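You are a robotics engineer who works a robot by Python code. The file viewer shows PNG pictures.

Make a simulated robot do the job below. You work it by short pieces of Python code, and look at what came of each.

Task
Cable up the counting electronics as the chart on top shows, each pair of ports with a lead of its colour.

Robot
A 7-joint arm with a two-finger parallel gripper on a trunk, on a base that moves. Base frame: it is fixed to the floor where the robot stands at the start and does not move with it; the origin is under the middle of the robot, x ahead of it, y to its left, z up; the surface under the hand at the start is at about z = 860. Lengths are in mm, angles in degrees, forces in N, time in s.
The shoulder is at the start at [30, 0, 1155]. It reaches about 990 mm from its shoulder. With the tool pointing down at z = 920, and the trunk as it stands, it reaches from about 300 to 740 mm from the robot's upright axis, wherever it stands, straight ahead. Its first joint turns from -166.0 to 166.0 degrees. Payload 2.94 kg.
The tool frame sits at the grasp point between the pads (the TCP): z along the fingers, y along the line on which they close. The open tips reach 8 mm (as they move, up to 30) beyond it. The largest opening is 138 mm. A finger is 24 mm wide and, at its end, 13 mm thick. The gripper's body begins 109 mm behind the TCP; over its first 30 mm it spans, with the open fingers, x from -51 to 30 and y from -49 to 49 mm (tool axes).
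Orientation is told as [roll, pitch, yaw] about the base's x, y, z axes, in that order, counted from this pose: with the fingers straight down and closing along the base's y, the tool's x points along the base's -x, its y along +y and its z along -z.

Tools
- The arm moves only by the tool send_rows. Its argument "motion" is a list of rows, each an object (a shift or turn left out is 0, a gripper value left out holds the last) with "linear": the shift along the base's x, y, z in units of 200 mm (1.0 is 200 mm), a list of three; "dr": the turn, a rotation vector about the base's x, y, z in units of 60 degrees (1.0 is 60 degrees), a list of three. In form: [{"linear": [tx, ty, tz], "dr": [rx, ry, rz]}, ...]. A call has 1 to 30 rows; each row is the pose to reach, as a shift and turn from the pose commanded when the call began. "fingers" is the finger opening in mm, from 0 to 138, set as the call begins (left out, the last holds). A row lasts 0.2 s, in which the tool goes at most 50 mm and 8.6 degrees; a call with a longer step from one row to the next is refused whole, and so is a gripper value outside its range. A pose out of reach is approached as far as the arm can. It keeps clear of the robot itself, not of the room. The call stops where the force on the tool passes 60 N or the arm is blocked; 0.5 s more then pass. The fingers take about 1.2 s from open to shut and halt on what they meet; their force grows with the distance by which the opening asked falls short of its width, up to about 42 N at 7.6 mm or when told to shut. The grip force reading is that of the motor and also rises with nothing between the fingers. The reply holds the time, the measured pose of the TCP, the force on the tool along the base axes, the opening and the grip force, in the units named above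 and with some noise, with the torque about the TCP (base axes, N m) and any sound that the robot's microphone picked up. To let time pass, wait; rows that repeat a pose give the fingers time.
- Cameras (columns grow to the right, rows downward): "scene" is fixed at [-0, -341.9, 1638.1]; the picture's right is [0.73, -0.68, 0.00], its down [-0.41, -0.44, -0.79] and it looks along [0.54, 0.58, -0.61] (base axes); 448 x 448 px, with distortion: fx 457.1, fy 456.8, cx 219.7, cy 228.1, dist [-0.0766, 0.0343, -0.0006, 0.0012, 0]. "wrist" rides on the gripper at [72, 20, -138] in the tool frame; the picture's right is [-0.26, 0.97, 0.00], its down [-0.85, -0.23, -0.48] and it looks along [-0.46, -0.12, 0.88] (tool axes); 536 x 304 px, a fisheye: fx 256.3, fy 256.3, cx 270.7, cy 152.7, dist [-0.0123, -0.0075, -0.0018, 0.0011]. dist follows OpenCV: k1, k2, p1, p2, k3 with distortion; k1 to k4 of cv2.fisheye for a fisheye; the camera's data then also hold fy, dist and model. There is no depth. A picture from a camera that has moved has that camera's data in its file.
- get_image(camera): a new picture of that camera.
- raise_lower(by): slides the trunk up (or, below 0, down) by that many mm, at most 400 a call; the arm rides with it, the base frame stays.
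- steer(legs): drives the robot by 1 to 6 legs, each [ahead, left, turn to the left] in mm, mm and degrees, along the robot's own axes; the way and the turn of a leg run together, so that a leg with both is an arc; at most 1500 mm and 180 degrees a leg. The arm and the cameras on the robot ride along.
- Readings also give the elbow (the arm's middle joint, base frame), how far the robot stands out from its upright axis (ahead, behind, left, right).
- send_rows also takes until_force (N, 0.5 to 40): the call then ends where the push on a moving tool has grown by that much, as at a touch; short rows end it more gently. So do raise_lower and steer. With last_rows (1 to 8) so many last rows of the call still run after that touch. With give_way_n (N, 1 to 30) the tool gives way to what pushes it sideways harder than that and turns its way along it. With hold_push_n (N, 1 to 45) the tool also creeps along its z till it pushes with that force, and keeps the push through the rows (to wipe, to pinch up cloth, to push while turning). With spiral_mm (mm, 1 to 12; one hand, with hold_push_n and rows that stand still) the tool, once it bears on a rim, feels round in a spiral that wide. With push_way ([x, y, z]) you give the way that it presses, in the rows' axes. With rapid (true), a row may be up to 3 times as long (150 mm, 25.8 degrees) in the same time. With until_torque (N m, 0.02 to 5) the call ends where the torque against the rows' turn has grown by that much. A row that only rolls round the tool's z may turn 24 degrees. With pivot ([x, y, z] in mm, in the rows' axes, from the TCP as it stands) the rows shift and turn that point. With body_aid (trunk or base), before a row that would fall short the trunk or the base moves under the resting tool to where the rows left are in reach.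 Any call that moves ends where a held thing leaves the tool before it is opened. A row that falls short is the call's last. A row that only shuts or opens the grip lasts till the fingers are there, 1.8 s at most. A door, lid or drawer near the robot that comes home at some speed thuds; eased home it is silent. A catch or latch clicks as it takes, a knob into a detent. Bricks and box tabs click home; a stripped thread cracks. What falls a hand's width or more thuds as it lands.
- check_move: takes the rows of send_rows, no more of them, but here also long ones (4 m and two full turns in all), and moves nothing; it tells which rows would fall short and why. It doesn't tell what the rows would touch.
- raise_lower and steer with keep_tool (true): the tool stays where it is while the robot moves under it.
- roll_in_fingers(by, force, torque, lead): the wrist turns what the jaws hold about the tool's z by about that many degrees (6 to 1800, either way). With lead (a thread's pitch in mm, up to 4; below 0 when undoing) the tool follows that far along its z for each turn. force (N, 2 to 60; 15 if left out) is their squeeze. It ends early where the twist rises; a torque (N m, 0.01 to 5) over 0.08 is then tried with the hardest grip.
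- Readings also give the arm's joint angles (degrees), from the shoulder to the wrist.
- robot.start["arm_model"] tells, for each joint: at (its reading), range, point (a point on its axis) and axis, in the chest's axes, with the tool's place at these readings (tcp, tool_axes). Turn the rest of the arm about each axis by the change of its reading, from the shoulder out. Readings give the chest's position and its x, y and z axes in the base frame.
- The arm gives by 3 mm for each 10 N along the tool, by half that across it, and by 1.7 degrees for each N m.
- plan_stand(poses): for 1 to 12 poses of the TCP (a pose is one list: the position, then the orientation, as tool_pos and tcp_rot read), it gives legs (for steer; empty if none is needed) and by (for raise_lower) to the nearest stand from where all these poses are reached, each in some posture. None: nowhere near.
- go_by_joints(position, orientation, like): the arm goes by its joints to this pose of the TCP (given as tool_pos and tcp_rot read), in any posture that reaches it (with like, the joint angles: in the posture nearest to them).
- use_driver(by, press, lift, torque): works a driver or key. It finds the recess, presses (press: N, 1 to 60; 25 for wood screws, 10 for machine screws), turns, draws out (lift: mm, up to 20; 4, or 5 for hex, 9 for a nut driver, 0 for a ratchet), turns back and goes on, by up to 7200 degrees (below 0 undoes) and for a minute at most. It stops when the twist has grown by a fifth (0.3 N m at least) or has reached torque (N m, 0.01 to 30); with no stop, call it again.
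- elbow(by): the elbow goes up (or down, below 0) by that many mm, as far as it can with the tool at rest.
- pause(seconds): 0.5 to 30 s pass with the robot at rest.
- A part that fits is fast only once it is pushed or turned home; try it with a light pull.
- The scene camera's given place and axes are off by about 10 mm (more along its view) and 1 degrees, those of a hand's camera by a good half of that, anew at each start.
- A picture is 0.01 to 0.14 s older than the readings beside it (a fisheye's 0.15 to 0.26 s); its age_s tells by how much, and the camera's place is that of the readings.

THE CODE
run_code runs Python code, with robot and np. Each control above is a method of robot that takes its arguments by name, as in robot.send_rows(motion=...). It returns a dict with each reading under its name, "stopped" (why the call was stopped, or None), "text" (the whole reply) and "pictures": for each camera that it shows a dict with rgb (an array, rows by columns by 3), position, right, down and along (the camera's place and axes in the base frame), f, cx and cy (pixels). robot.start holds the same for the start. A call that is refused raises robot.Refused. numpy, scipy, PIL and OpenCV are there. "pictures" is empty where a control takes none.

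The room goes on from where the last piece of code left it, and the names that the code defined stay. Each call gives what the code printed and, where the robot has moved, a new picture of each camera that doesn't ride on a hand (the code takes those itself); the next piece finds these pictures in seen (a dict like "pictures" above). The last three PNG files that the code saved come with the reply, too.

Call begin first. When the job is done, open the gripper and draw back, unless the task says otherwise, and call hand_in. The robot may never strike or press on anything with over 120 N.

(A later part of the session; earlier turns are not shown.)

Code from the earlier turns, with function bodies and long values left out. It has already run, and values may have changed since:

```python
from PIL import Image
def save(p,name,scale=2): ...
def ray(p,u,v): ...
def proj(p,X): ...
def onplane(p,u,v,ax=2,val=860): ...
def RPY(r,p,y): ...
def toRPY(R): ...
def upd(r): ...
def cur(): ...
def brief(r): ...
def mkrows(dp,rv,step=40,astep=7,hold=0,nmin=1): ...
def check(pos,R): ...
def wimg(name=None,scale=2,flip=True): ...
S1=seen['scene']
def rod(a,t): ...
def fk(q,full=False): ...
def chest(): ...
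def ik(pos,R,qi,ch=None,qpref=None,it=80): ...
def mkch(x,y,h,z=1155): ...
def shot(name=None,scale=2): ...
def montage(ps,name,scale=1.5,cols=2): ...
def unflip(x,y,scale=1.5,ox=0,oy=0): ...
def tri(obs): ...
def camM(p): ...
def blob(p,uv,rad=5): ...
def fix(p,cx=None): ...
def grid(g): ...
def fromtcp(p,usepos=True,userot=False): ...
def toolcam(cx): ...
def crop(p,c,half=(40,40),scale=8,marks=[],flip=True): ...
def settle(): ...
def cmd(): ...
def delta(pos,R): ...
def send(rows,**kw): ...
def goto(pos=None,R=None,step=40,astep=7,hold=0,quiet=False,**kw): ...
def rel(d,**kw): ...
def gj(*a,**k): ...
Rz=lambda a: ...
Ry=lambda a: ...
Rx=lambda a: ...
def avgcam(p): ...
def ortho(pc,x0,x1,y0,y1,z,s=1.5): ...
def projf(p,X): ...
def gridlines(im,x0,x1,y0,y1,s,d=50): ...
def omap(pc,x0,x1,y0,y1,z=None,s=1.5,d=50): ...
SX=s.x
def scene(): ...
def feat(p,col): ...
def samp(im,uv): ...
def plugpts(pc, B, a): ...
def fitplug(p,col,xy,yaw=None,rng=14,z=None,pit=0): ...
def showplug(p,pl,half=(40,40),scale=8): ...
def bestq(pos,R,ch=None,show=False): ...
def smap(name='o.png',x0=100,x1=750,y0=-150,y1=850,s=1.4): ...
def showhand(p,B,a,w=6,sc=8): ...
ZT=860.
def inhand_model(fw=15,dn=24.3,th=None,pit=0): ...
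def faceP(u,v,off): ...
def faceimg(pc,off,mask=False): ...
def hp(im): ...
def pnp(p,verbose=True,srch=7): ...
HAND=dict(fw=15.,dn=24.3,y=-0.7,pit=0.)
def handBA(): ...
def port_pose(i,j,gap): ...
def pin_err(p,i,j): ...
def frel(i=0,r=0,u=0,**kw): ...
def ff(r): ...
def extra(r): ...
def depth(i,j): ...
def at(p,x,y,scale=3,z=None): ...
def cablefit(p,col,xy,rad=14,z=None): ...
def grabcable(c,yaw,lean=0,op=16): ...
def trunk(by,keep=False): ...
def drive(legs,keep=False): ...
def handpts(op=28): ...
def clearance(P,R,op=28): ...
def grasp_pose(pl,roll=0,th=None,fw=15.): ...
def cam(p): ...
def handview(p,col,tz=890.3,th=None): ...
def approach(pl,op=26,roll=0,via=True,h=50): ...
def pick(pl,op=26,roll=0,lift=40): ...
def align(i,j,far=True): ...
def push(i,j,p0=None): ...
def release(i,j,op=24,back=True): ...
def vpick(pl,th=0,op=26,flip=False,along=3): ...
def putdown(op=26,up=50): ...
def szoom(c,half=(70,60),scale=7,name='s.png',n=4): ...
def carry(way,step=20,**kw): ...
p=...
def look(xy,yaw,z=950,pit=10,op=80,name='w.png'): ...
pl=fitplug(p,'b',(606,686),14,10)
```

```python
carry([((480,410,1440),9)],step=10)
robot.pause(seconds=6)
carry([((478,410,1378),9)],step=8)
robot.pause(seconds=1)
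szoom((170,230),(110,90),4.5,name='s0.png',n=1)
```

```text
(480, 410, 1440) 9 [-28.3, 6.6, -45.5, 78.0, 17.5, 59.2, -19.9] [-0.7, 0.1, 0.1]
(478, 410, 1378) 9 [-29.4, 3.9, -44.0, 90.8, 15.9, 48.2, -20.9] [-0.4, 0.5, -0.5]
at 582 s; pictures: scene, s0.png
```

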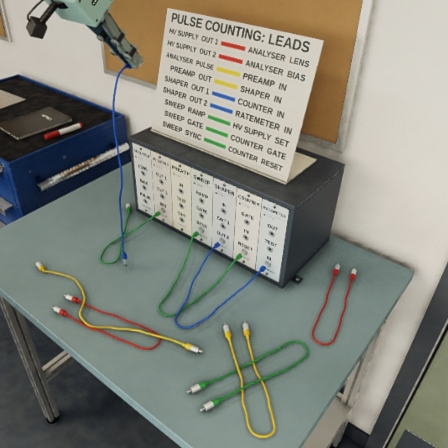

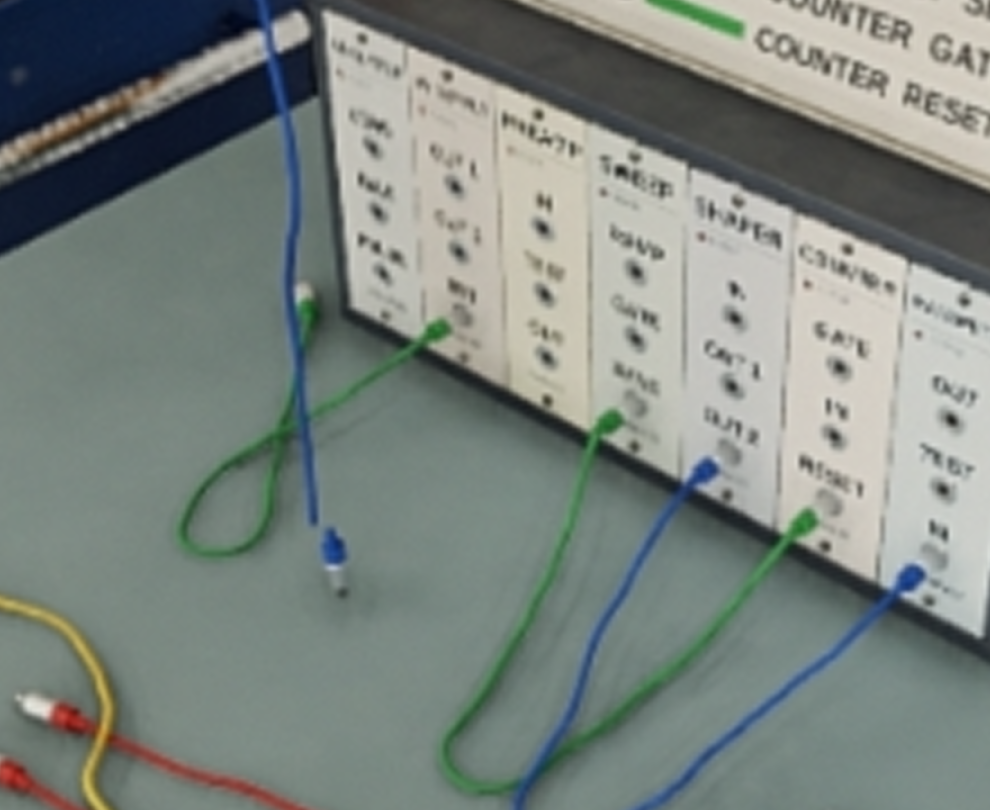

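```python
carry([((478,410,1358),9)],step=5)
robot.pause(seconds=1.5)
szoom((170,230),(110,90),4.5,name='s0.png',n=1)
carry([((440,390,1320),9,35)],step=8)
trunk(-70)
carry([((400,320,1170),9,28),((450,250,1070),9,35)],step=12)
trunk(-30)
carry([((545,222,1000),9)],step=12)
szoom((170,260),(110,90),4.5,n=1)
```

```text
(478, 410, 1358) 9 [-29.1, 4.1, -43.7, 93.7, 17.0, 45.2, -22.1] [0.3, -0.8, -0.4]
(440, 390, 1320) 9 [-28.6, 0.5, -43.7, 100.7, 13.2, 45.5, -22.3] [-0.2, 0.2, 0.1]
t 590.3 pos [440.1, 389.8, 1250.7] rot [0.0, -35.3, 9.0] F [0.0, 0.3, -0.6] T [0.0, -0.03, -0.05] w 11.9 gf 41.5 stop None
(400, 320, 1170) 9 [-23.7, 3.7, -50.4, 108.7, 21.3, 45.5, -38.6] [0.8, 0.8, -0.5]
(450, 250, 1070) 9 [-1.8, 21.8, -42.1, 110.7, 62.4, 38.7, -81.1] [-0.4, -0.5, 0.6]
t 597.3 pos [450.1, 249.4, 1041.7] rot [0.1, -35.1, 8.4] F [0.2, -0.2, 0.5] T [-0.03, 0.02, -0.02] w 11.9 gf 42.0 stop None
(545, 222, 1000) 9 [7.3, 37.4, -34.6, 96.0, 77.2, 39.9, -89.3] [0.6, 1.0, -0.5]
at 600 s; pictures: scene, s0.png, s.png
```

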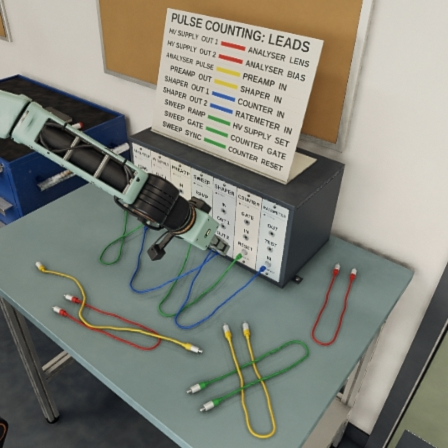

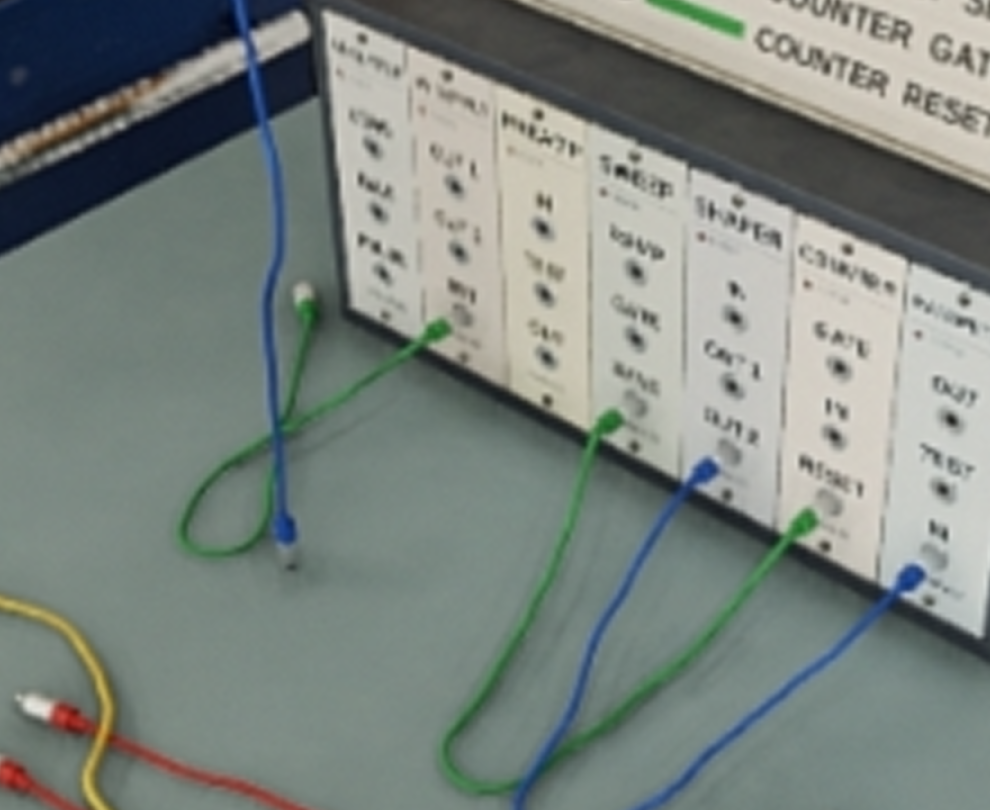

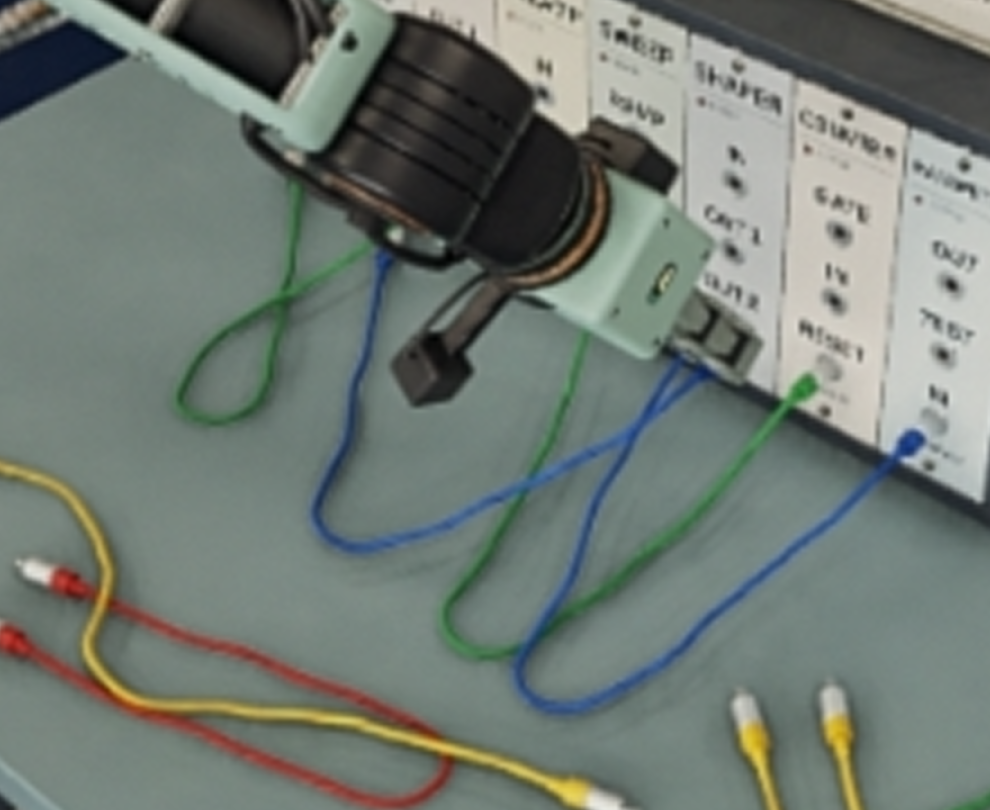

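```python
drive([[0,-120,0]])
carry([((560,40,1010),5)],step=12)
szoom((190,270),(120,90),4.2,name='s0.png',n=1)
carry([((585,130,1010),9),((570,215,1000),9)],step=12)
szoom((190,270),(120,90),4.2,n=1)
```

```text
t 602.1 pos [563.2, 105.9, 998.8] rot [-0.3, -40.0, 9.2] F [0.4, -0.4, -0.2] T [-0.02, 0.01, -0.02] w 11.9 gf 41.5 stop None
[-111.8, 288.4, 8.4] [-110.3, 287.9, 1116.8]
(560, 40, 1010) 5 [13.3, 40.1, -36.0, 89.9, 74.9, 43.6, -85.6] [1.1, 1.0, -1.3]
(585, 130, 1010) 9 [4.7, 38.0, -34.6, 92.8, 73.9, 38.9, -82.7] [-0.5, 0.3, -1.1]
(570, 215, 1000) 9 [-4.7, 32.7, -32.6, 102.5, 76.5, 29.2, -82.3] [0.1, -0.5, 0.2]
at 609 s; pictures: scene, s0.png, s.png
```

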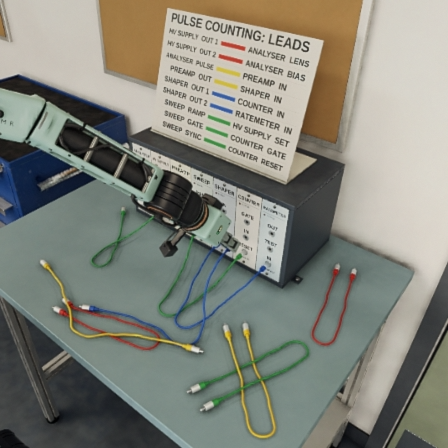

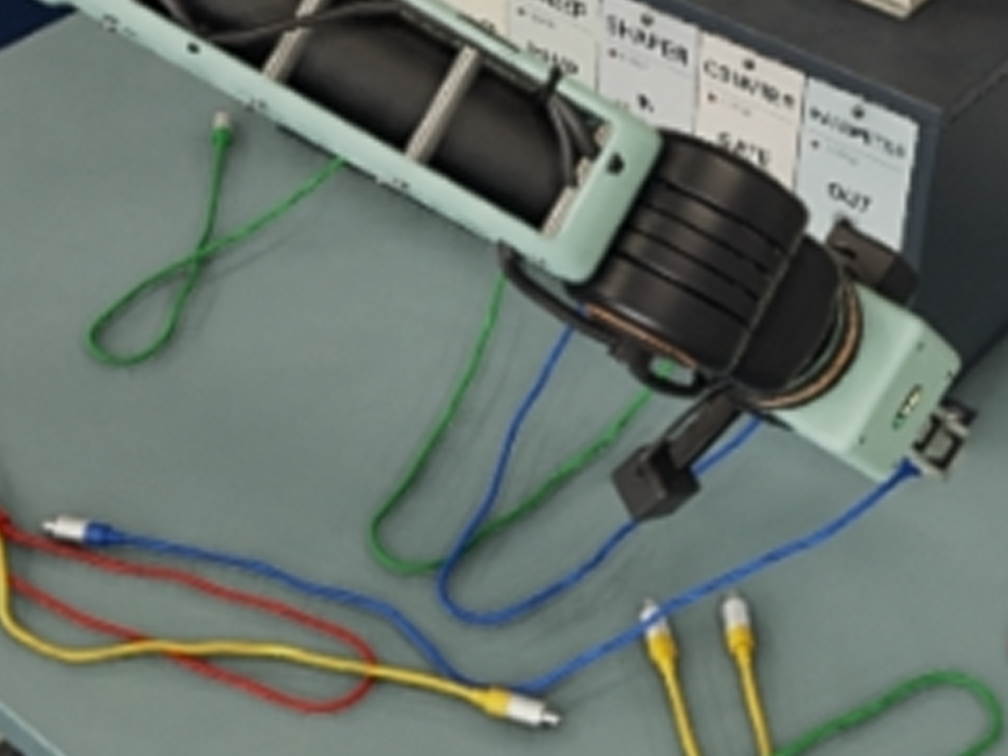

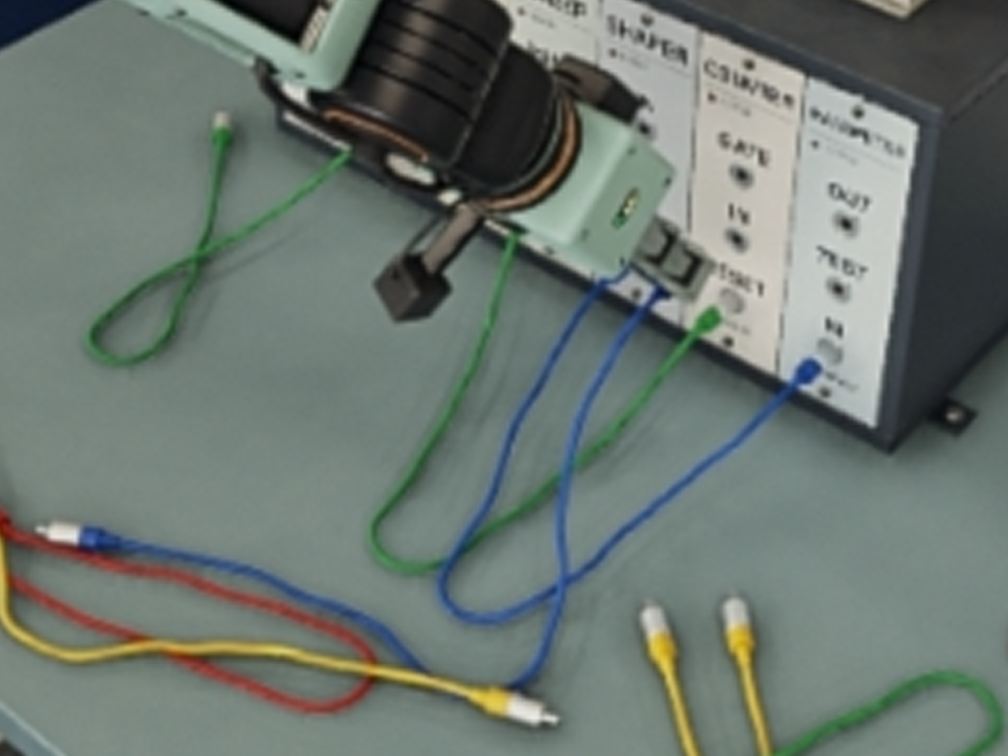

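```python
carry([((570,290,1070),9)],step=10)
szoom((190,270),(120,90),4.2,name='s0.png',n=1)
carry([((575,223,1000),9)],step=10)
szoom((190,270),(120,90),4.2,n=1)
```

```text
(570, 290, 1070) 9 [-21.0, 27.6, -42.2, 100.2, 59.7, 29.9, -58.3] [0.2, -0.6, 0.5]
(575, 223, 1000) 9 [-5.4, 33.8, -32.6, 101.2, 76.4, 29.1, -81.1] [-0.3, 0.4, 0.1]
at 614 s; pictures: scene, s0.png, s.png
```

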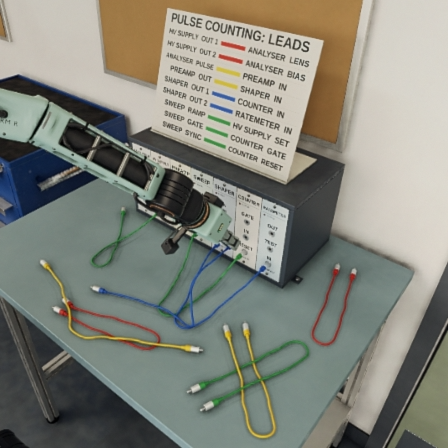

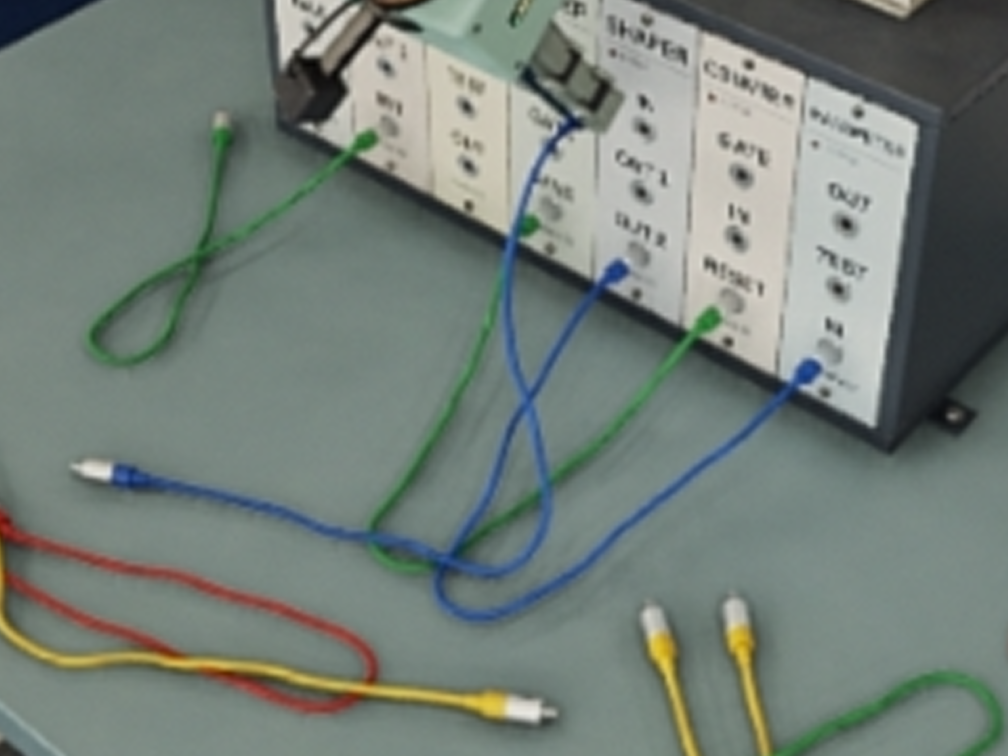

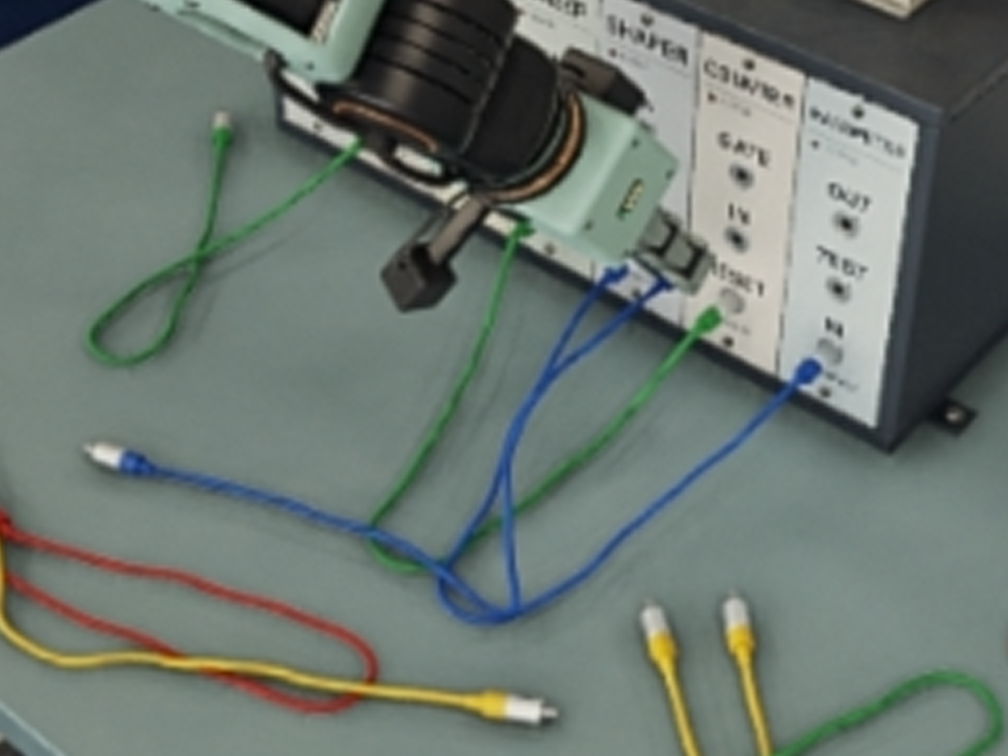

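```python
def sxy(u,v,z=866): return onplane(fix(S1,SX),u,v,2,z)
HAND['fw']=16.
p=align(5,1)
if push(5,1,p):
    release(5,1)
    goto((450,330,1040),RPY(0,-10,30))
    xy=sxy(70+120/4.2,180+460/4.2); print(xy)
    p=look(xy,70)
    pl=fitplug(p,'b',xy,None,20); print(pl)
```

```text
t 614.8 pos [583.7, 222.5, 982.7] rot [-0.1, -39.9, 9.0] F [-0.4, -0.2, 0.3] T [-0.01, 0.04, 0.03] w 11.9 gf 42.1 stop None
[-4.1, 35.9, -31.0, 100.2, 78.9, 28.3, -83.3]
pnp n 30 rms 0.17 tcp [583.36 221.54 982.67] read [583.9 222.5 982.7] rpy [ -0.22 -39.94   9.03]
pin rel port (in, right, up) [-24.32   2.67  -2.54]
pnp n 30 rms 0.18 tcp [602.28 228.38 986.82] read [601.9 229.  987. ] rpy [ -0.22 -39.97   9.04]
pin rel port (in, right, up) [-4.54 -1.07  1.64]
stage1 [-4.   -1.49  0.11] 4.16 []
stage2 [-4.73  0.41 -1.31] 11.03 ['heard: snap', "stopped in row 10: the force on the tool changed by as much as was asked; the commanded pose now lies on the row's line, as far along as the tool got"] []
pull test [ 4.74  2.77 -1.42] 11.08 []
t 631.7 pos [450.4, 329.4, 1042.0] rot [0.0, -10.7, 29.7] F [-0.1, 0.2, -0.5] T [0.02, 0.0, 0.0] w 23.8 gf 0.2 stop None
[339.77 401.57 866.  ]
t 633.6 pos [339.8, 402.6, 947.9] rot [0.3, 9.6, 70.1] F [0.0, 0.1, 0.5] T [0.01, 0.05, -0.02] w 80.3 gf 0.0 stop None
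[-42.3, 30.3, -39.5, 107.7, 13.6, 54.6, -64.6]
{'B': array([340.16, 387.41, 866.  ]), 'yaw': np.float64(169.9254047218119), 'a': array([-0.98,  0.17,  0.  ]), 'score': np.float64(0.05454682931303978), 'col': 'b'}
at 634 s; pictures: scene, b.png, w.png
```

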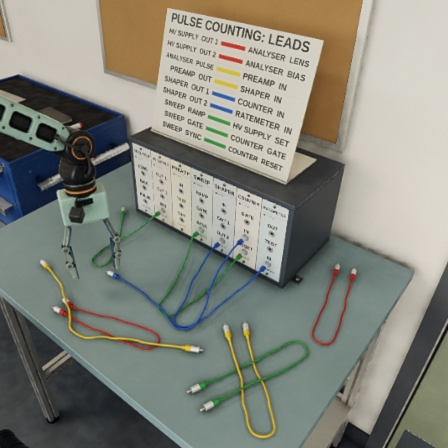

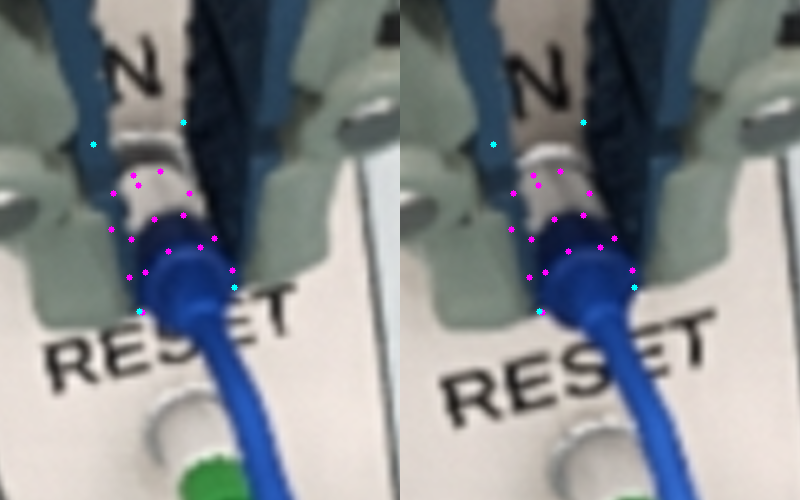

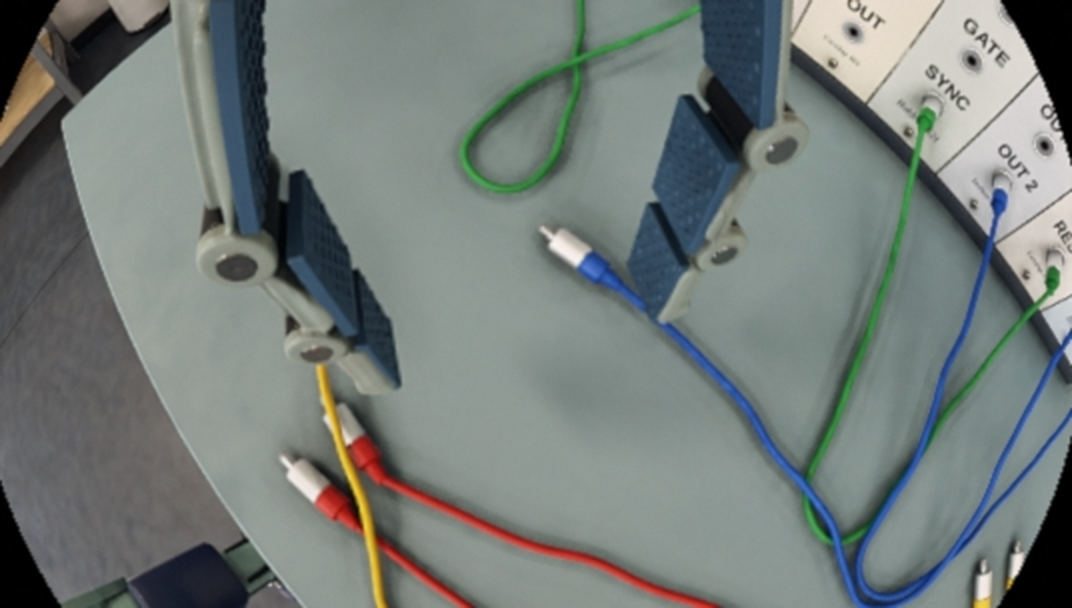

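```python
pl=fitplug(p,'b',at(p,585,260,2),None,8); print(pl); assert pl['score']>1.8
ok=pick(pl)
if ok:
    carry([((470,420,1000),60),((545,310,1010),12)])
    HAND['fw']+=0.5
    p=align(4,1)
    if push(4,1,p):
        release(4,1)
        goto((480,200,1060),RPY(0,-10,0))
```

```text
{'B': array([390.93, 420.11, 866.  ]), 'yaw': np.float64(103.8529921409463), 'a': array([-0.24,  0.97,  0.  ]), 'score': np.float64(2.2240211963653564), 'col': 'b'}
grasp [394.52 405.54 890.3 ] yaw 104 clear 136.0
t 636.3 pos [395.7, 407.3, 941.3] rot [-0.1, -40.7, 104.1] F [-0.5, -0.6, -0.3] T [0.0, 0.0, 0.0] w 25.4 gf 0.2 stop None
[3.7, 40.2, -14.3, 96.2, 49.3, 72.4, -139.9]
touch z 890.3 in hand [15.52  0.35] 1.7 2.1
width 11.8 closed [16.31 -0.31] -0.4 lifted [15.53 -0.49] 0.2
(470, 420, 1000) 60 [-2.8, 27.0, -17.2, 107.5, 66.0, 48.1, -110.8] [1.5, 0.5, -0.2]
(545, 310, 1010) 12 [-9.8, 26.1, -24.9, 108.7, 71.1, 20.2, -75.9] [-0.8, 0.7, 0.0]
t 647.6 pos [572.6, 290.5, 984.7] rot [0.2, -39.9, 9.3] F [0.1, 0.1, 0.5] T [-0.01, 0.0, 0.02] w 11.8 gf 42.0 stop None
[-7.8, 31.9, -25.1, 104.2, 75.6, 20.4, -77.8]
pnp n 39 rms 0.12 tcp [572.91 289.33 984.72] read [572.6 290.6 984.7] rpy [  0.15 -39.93   9.28]
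pin rel port (in, right, up) [-24.29   1.84  -0.5 ]
pnp n 37 rms 0.14 tcp [591.63 294.91 985.65] read [591.9 294.2 986.3] rpy [  0.16 -39.93   9.26]
pin rel port (in, right, up) [-4.91 -0.67  0.44]
stage1 [-3.9   1.56 -0.86] 4.11 []
stage2 [-3.08  1.01 -0.7 ] 11.1 ['heard: snap', "stopped in row 11: the force on the tool changed by as much as was asked; the commanded pose now lies on the row's line, as far along as the tool got"] []
pull test [ 3.24  1.72 -1.68] 11.12 []
t 663.2 pos [482.1, 201.7, 1064.0] rot [0.1, -10.1, -0.3] F [-0.1, 0.2, 0.4] T [0.01, 0.02, 0.02] w 25.1 gf 0.1 stop None
at 663 s; pictures: scene, a.png, b.png
```

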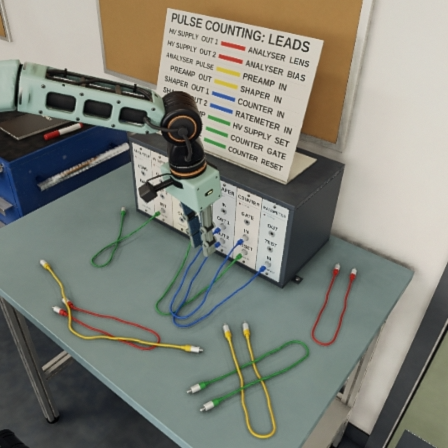

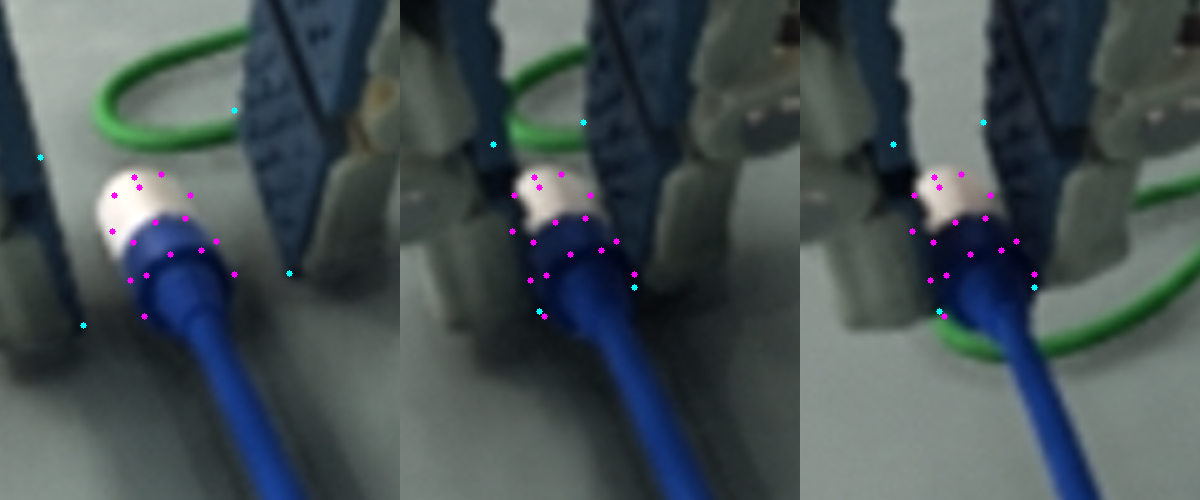

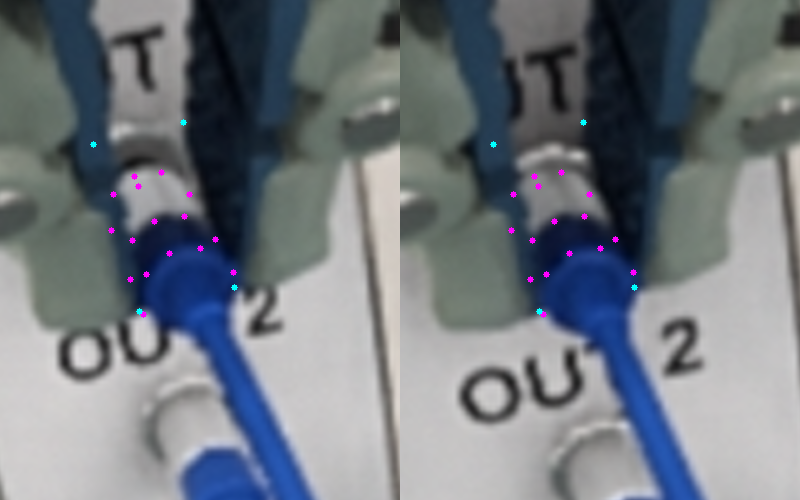

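```python
gj((440,60,1000),RPY(0,5,-15))
p=look((440,10),-15,z=925,pit=15,op=138)
PR_=p
Image.fromarray(omap(cam(p),290,600,-140,150,ZT+3,3.5,50)).save('o.png')
Image.fromarray(crop(p,proj(cam(p),[430,10,864])[0],(55,55),8)).save('a.png')
```

```text
like [32.03 39.81  0.41 72.11 -1.06 73.03 -8.27] err 0.0
t 665.6 pos [440.2, 61.1, 1000.8] rot [0.3, 5.0, -15.0] F [-0.5, 0.4, 0.5] T [0.0, -0.03, 0.01] w 25.1 gf 0.2 stop None
q [31.7, 39.9, 0.0, 72.0, -0.5, 73.1, -8.5]
t 667.4 pos [437.3, 6.7, 927.8] rot [-0.4, 15.1, -15.2] F [0.4, 0.2, 0.8] T [0.0, 0.01, 0.0] w 137.5 gf 0.1 stop None
[34.5, 57.3, -1.7, 53.3, -2.1, 84.1, -12.0]
at 668 s; pictures: scene, w.png, o.png, a.png
```

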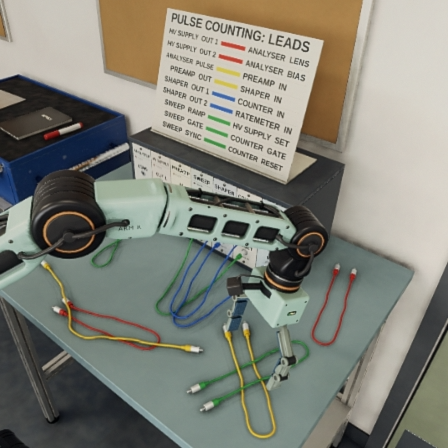

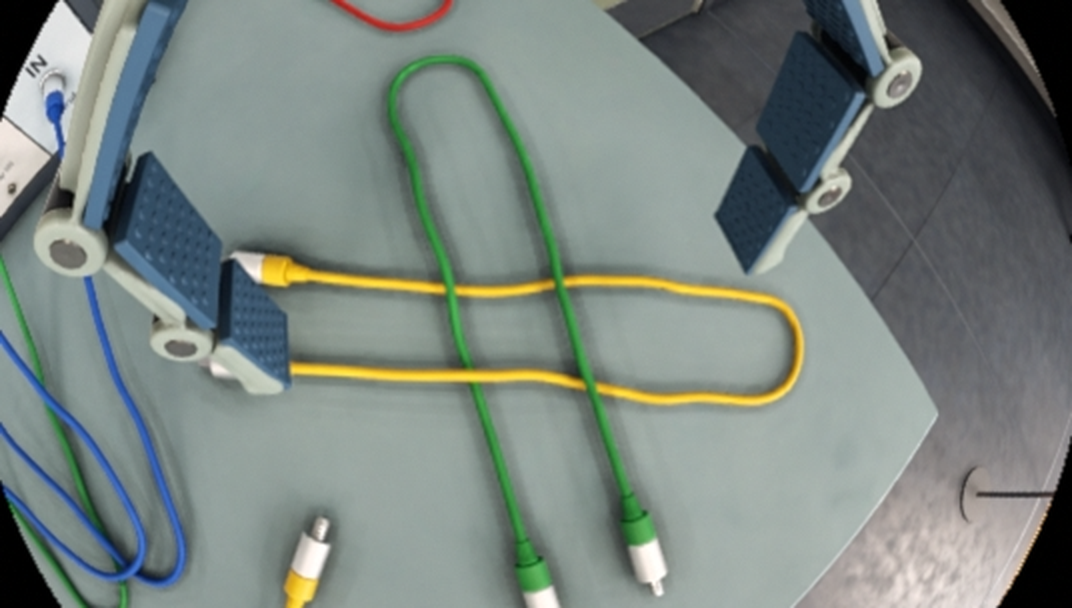

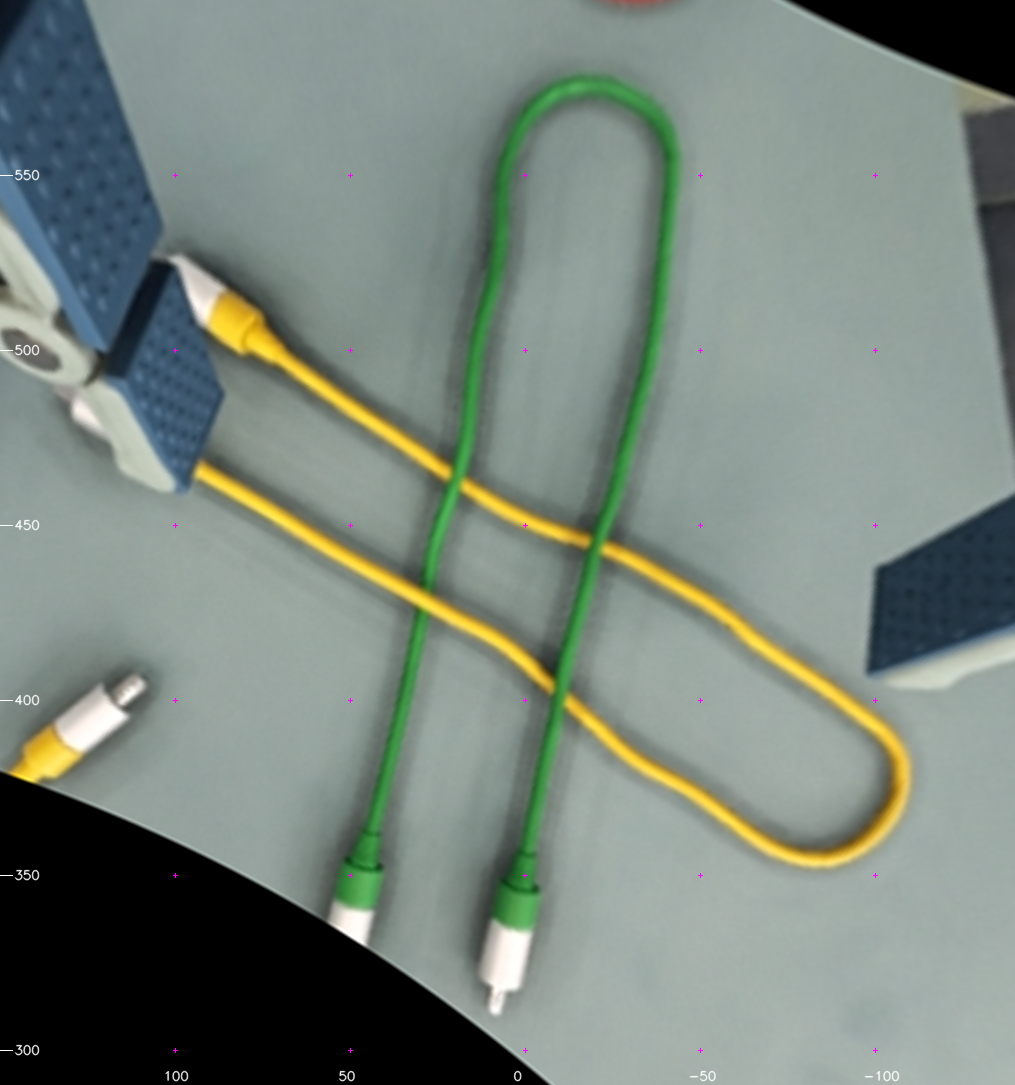

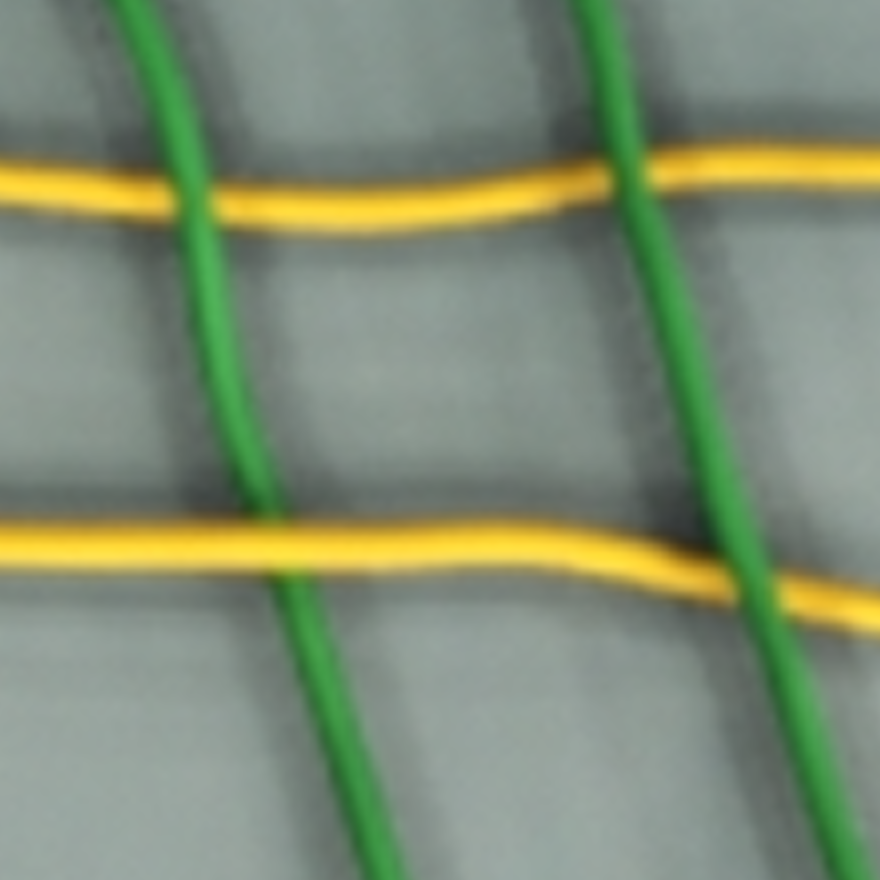

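```python
pl=fitplug(PR_,'g',(338,4),168,8); print(pl)
rel((0,0,80),quiet=True)
drive([[0,-140,0]])
P,R=grasp_pose(pl); bestq(P,R,show=True)
goto((380,-20,1000),RPY(0,0,-80),fingers=80)
p=look((340,5),-130,pit=5)
pl=fitplug(p,'g',pl['B'],168,8); print(pl)
r=goto((360,0,960),RPY(0,-25,-165)); print(r['joint angles'])
check(P+[0,0,50],R)
```

```text
{'B': array([337.42,   4.23, 866.  ]), 'yaw': np.float64(167.9725969853098), 'a': array([-0.98,  0.21,  0.  ]), 'score': np.float64(2.1353821754455566), 'col': 'g'}
t 670.4 pos [459.4, -133.0, 1006.6] rot [-0.3, 15.1, -14.8] F [-0.4, -0.5, -0.4] T [0.05, 0.02, -0.01] w 137.5 gf 0.0 stop None
[-90.7, 144.3, 8.3] [-92.3, 145.3, 1115.6]
1.5 [ -3.  71. -57.  72.  36. 101. 146.] 0.0 [ 282.  192. 1217.]
1.5 [ -3.  71. -57.  72.  37. 101. 146.] 0.0 [ 282.  192. 1217.]
1.5 [ -3.  71. -58.  72.  37. 101. 146.] 0.0 [ 282.  192. 1216.]
1.75 [  55.   71.   57.   72.  -43.  104. -156.] 0.0 [ 195.  -82. 1217.]
t 673.4 pos [380.9, -19.9, 1002.4] rot [0.0, -0.2, -80.0] F [0.5, -0.2, -0.7] T [0.01, 0.03, 0.04] w 80.0 gf 0.0 stop None
t 675.4 pos [339.5, 3.6, 949.7] rot [0.4, 5.0, -130.0] F [0.8, 0.3, -0.3] T [0.01, 0.02, 0.01] w 80.0 gf 0.3 stop None
[12.7, 19.8, -21.8, 116.9, 17.3, 44.2, 92.7]
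{'B': array([337.21,   4.07, 866.  ]), 'yaw': np.float64(167.79364157175718), 'a': array([-0.98,  0.21,  0.  ]), 'score': np.float64(2.08652400970459), 'col': 'g'}
t 677.7 pos [359.8, -0.3, 958.8] rot [0.3, -25.3, -165.2] F [-0.2, -0.4, -0.4] T [0.0, -0.04, 0.02] w 80.0 gf 0.0 stop None
[-1.7, 41.4, -33.5, 89.0, 7.1, 76.3, 141.7]
every row is in reach
at 678 s; pictures: scene, w.png
```

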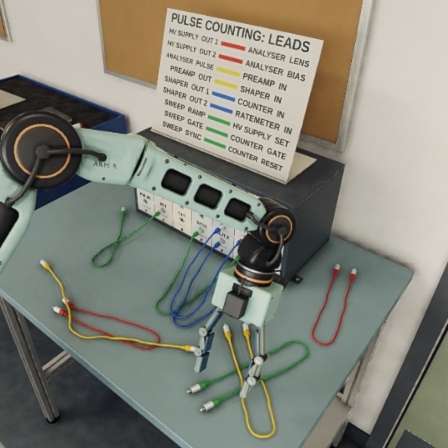

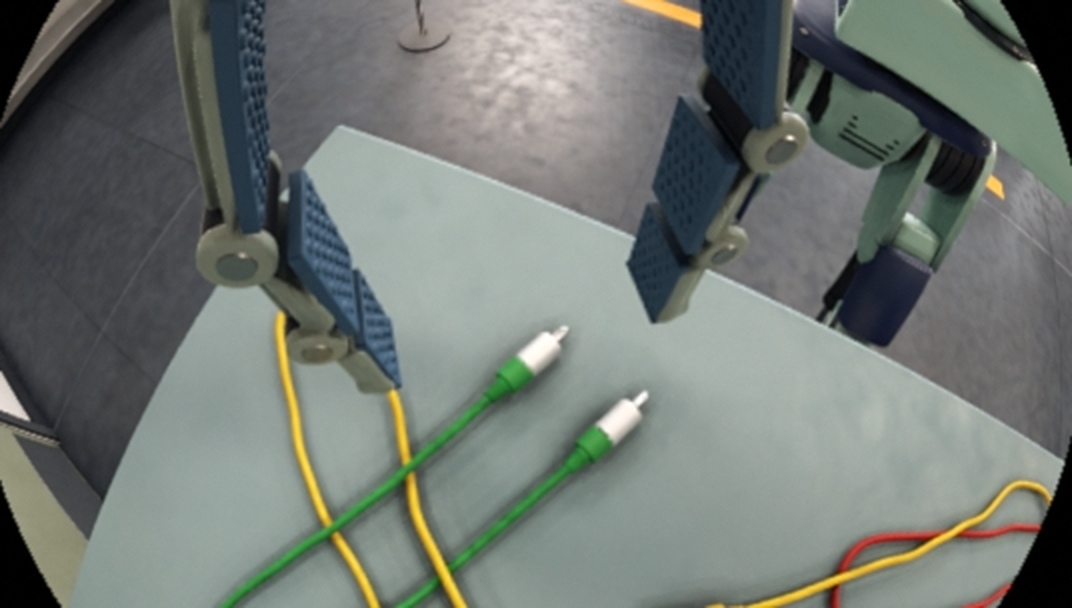

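```python
ok=pick(pl)
if ok:
    carry([((400,-30,1030),-150),((500,-50,1100),-90),((600,-40,1150),-30,45)],step=15)
    szoom((270,330),(110,110),4,name='s0.png',n=1)
```

```text
grasp [351.87   0.9  890.3 ] yaw 168 clear 95.0
t 679.1 pos [351.7, 0.9, 939.5] rot [0.3, -40.1, 167.4] F [0.2, 0.1, 0.3] T [-0.04, -0.04, 0.02] w 25.5 gf 0.0 stop None
[6.6, 56.5, -34.7, 72.1, 17.1, 98.3, 158.8]
touch z 891.0 in hand [18.25 -2.9 ] -0.4 1.72
touch z 889.9 in hand [15.08  0.04] -1.4 1.68
width 11.7 closed [14.96 -1.32] 2.4 lifted [14.41 -1.5 ] 2.9
(400, -30, 1030) -150 [-1.0, 50.0, -33.8, 66.8, -4.5, 95.8, 130.0] [-0.8, 0.2, 0.1]
(500, -50, 1100) -90 [-7.8, 35.3, -29.0, 78.2, -25.8, 66.7, 92.3] [0.6, 0.5, -0.6]
(600, -40, 1150) -30 [11.7, 21.8, -9.6, 89.9, -22.0, 27.1, 34.7] [0.5, -0.3, -0.1]
at 696 s; pictures: scene, a.png, s0.png
```

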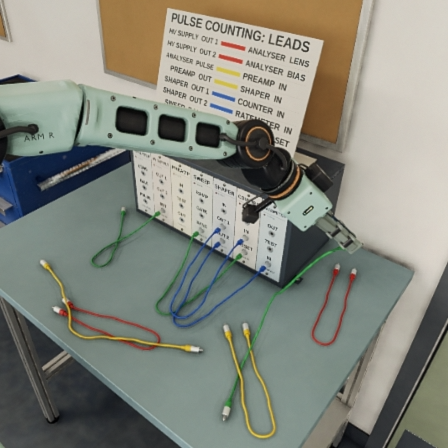

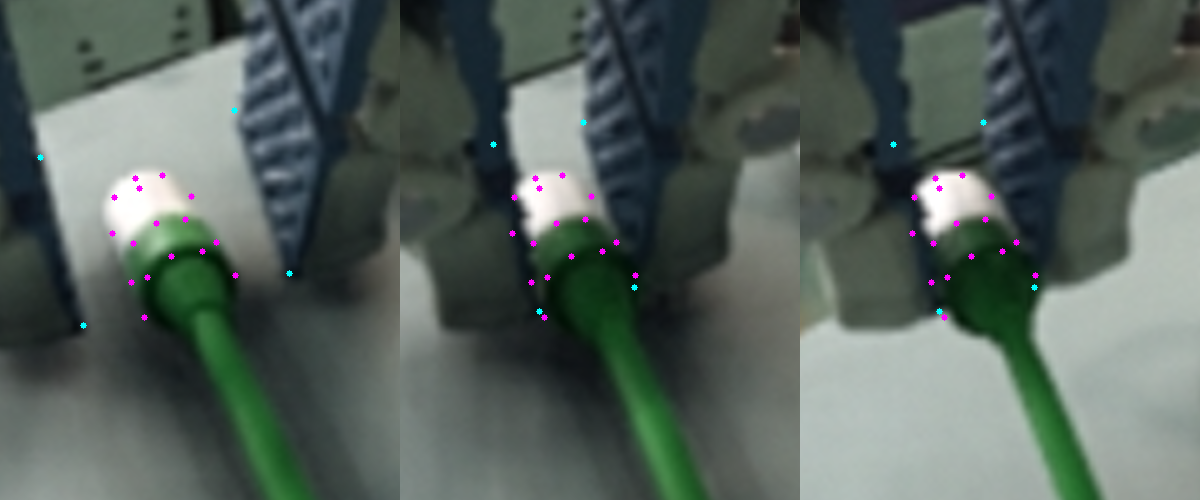

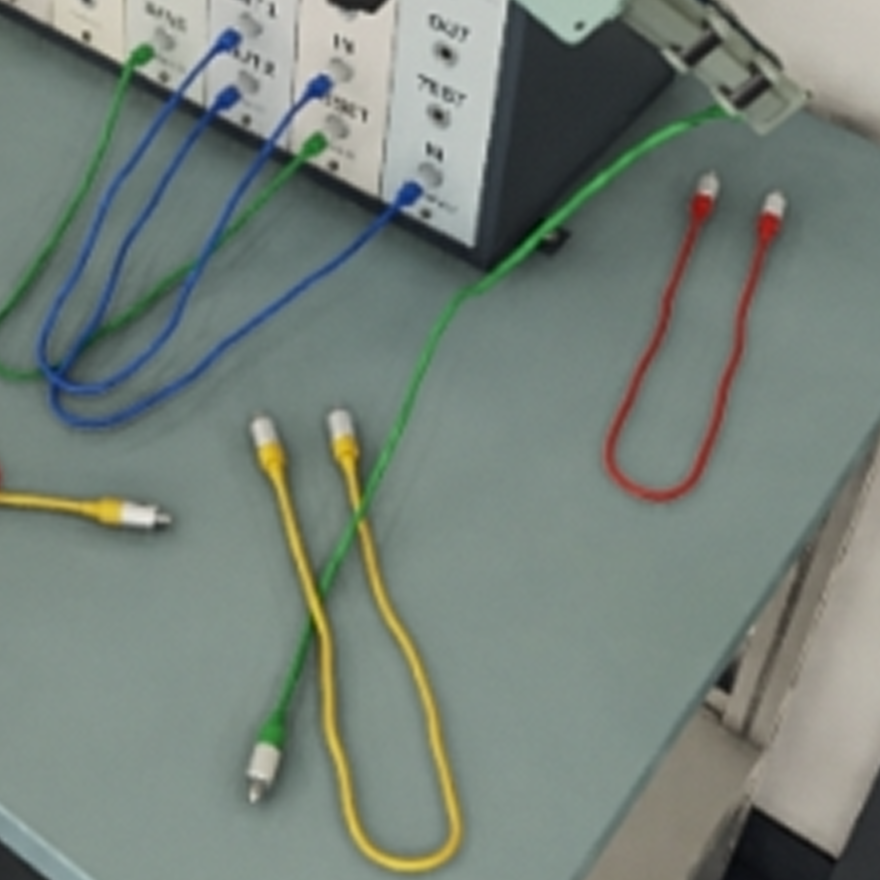

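```python
check((720,-30,1270),RPY(0,-65,-15))
carry([((680,-30,1230),-15,60)],step=10,until_force=3)
szoom((270,330),(110,110),4,name='s0.png',n=1)
carry([((720,-20,1280),-10,65)],step=10,until_force=3)
szoom((270,330),(110,110),4,n=1)
```

```text
every row is in reach
(680, -30, 1230) -15 [25.4, 24.4, 5.5, 81.7, -15.0, 14.2, 14.0] [-0.7, 1.1, -0.6]
(720, -20, 1280) -10 [31.5, 29.1, 15.2, 70.8, -12.0, 15.9, 4.8] [0.2, 1.0, -1.0]
at 705 s; pictures: scene, s0.png, s.png
```

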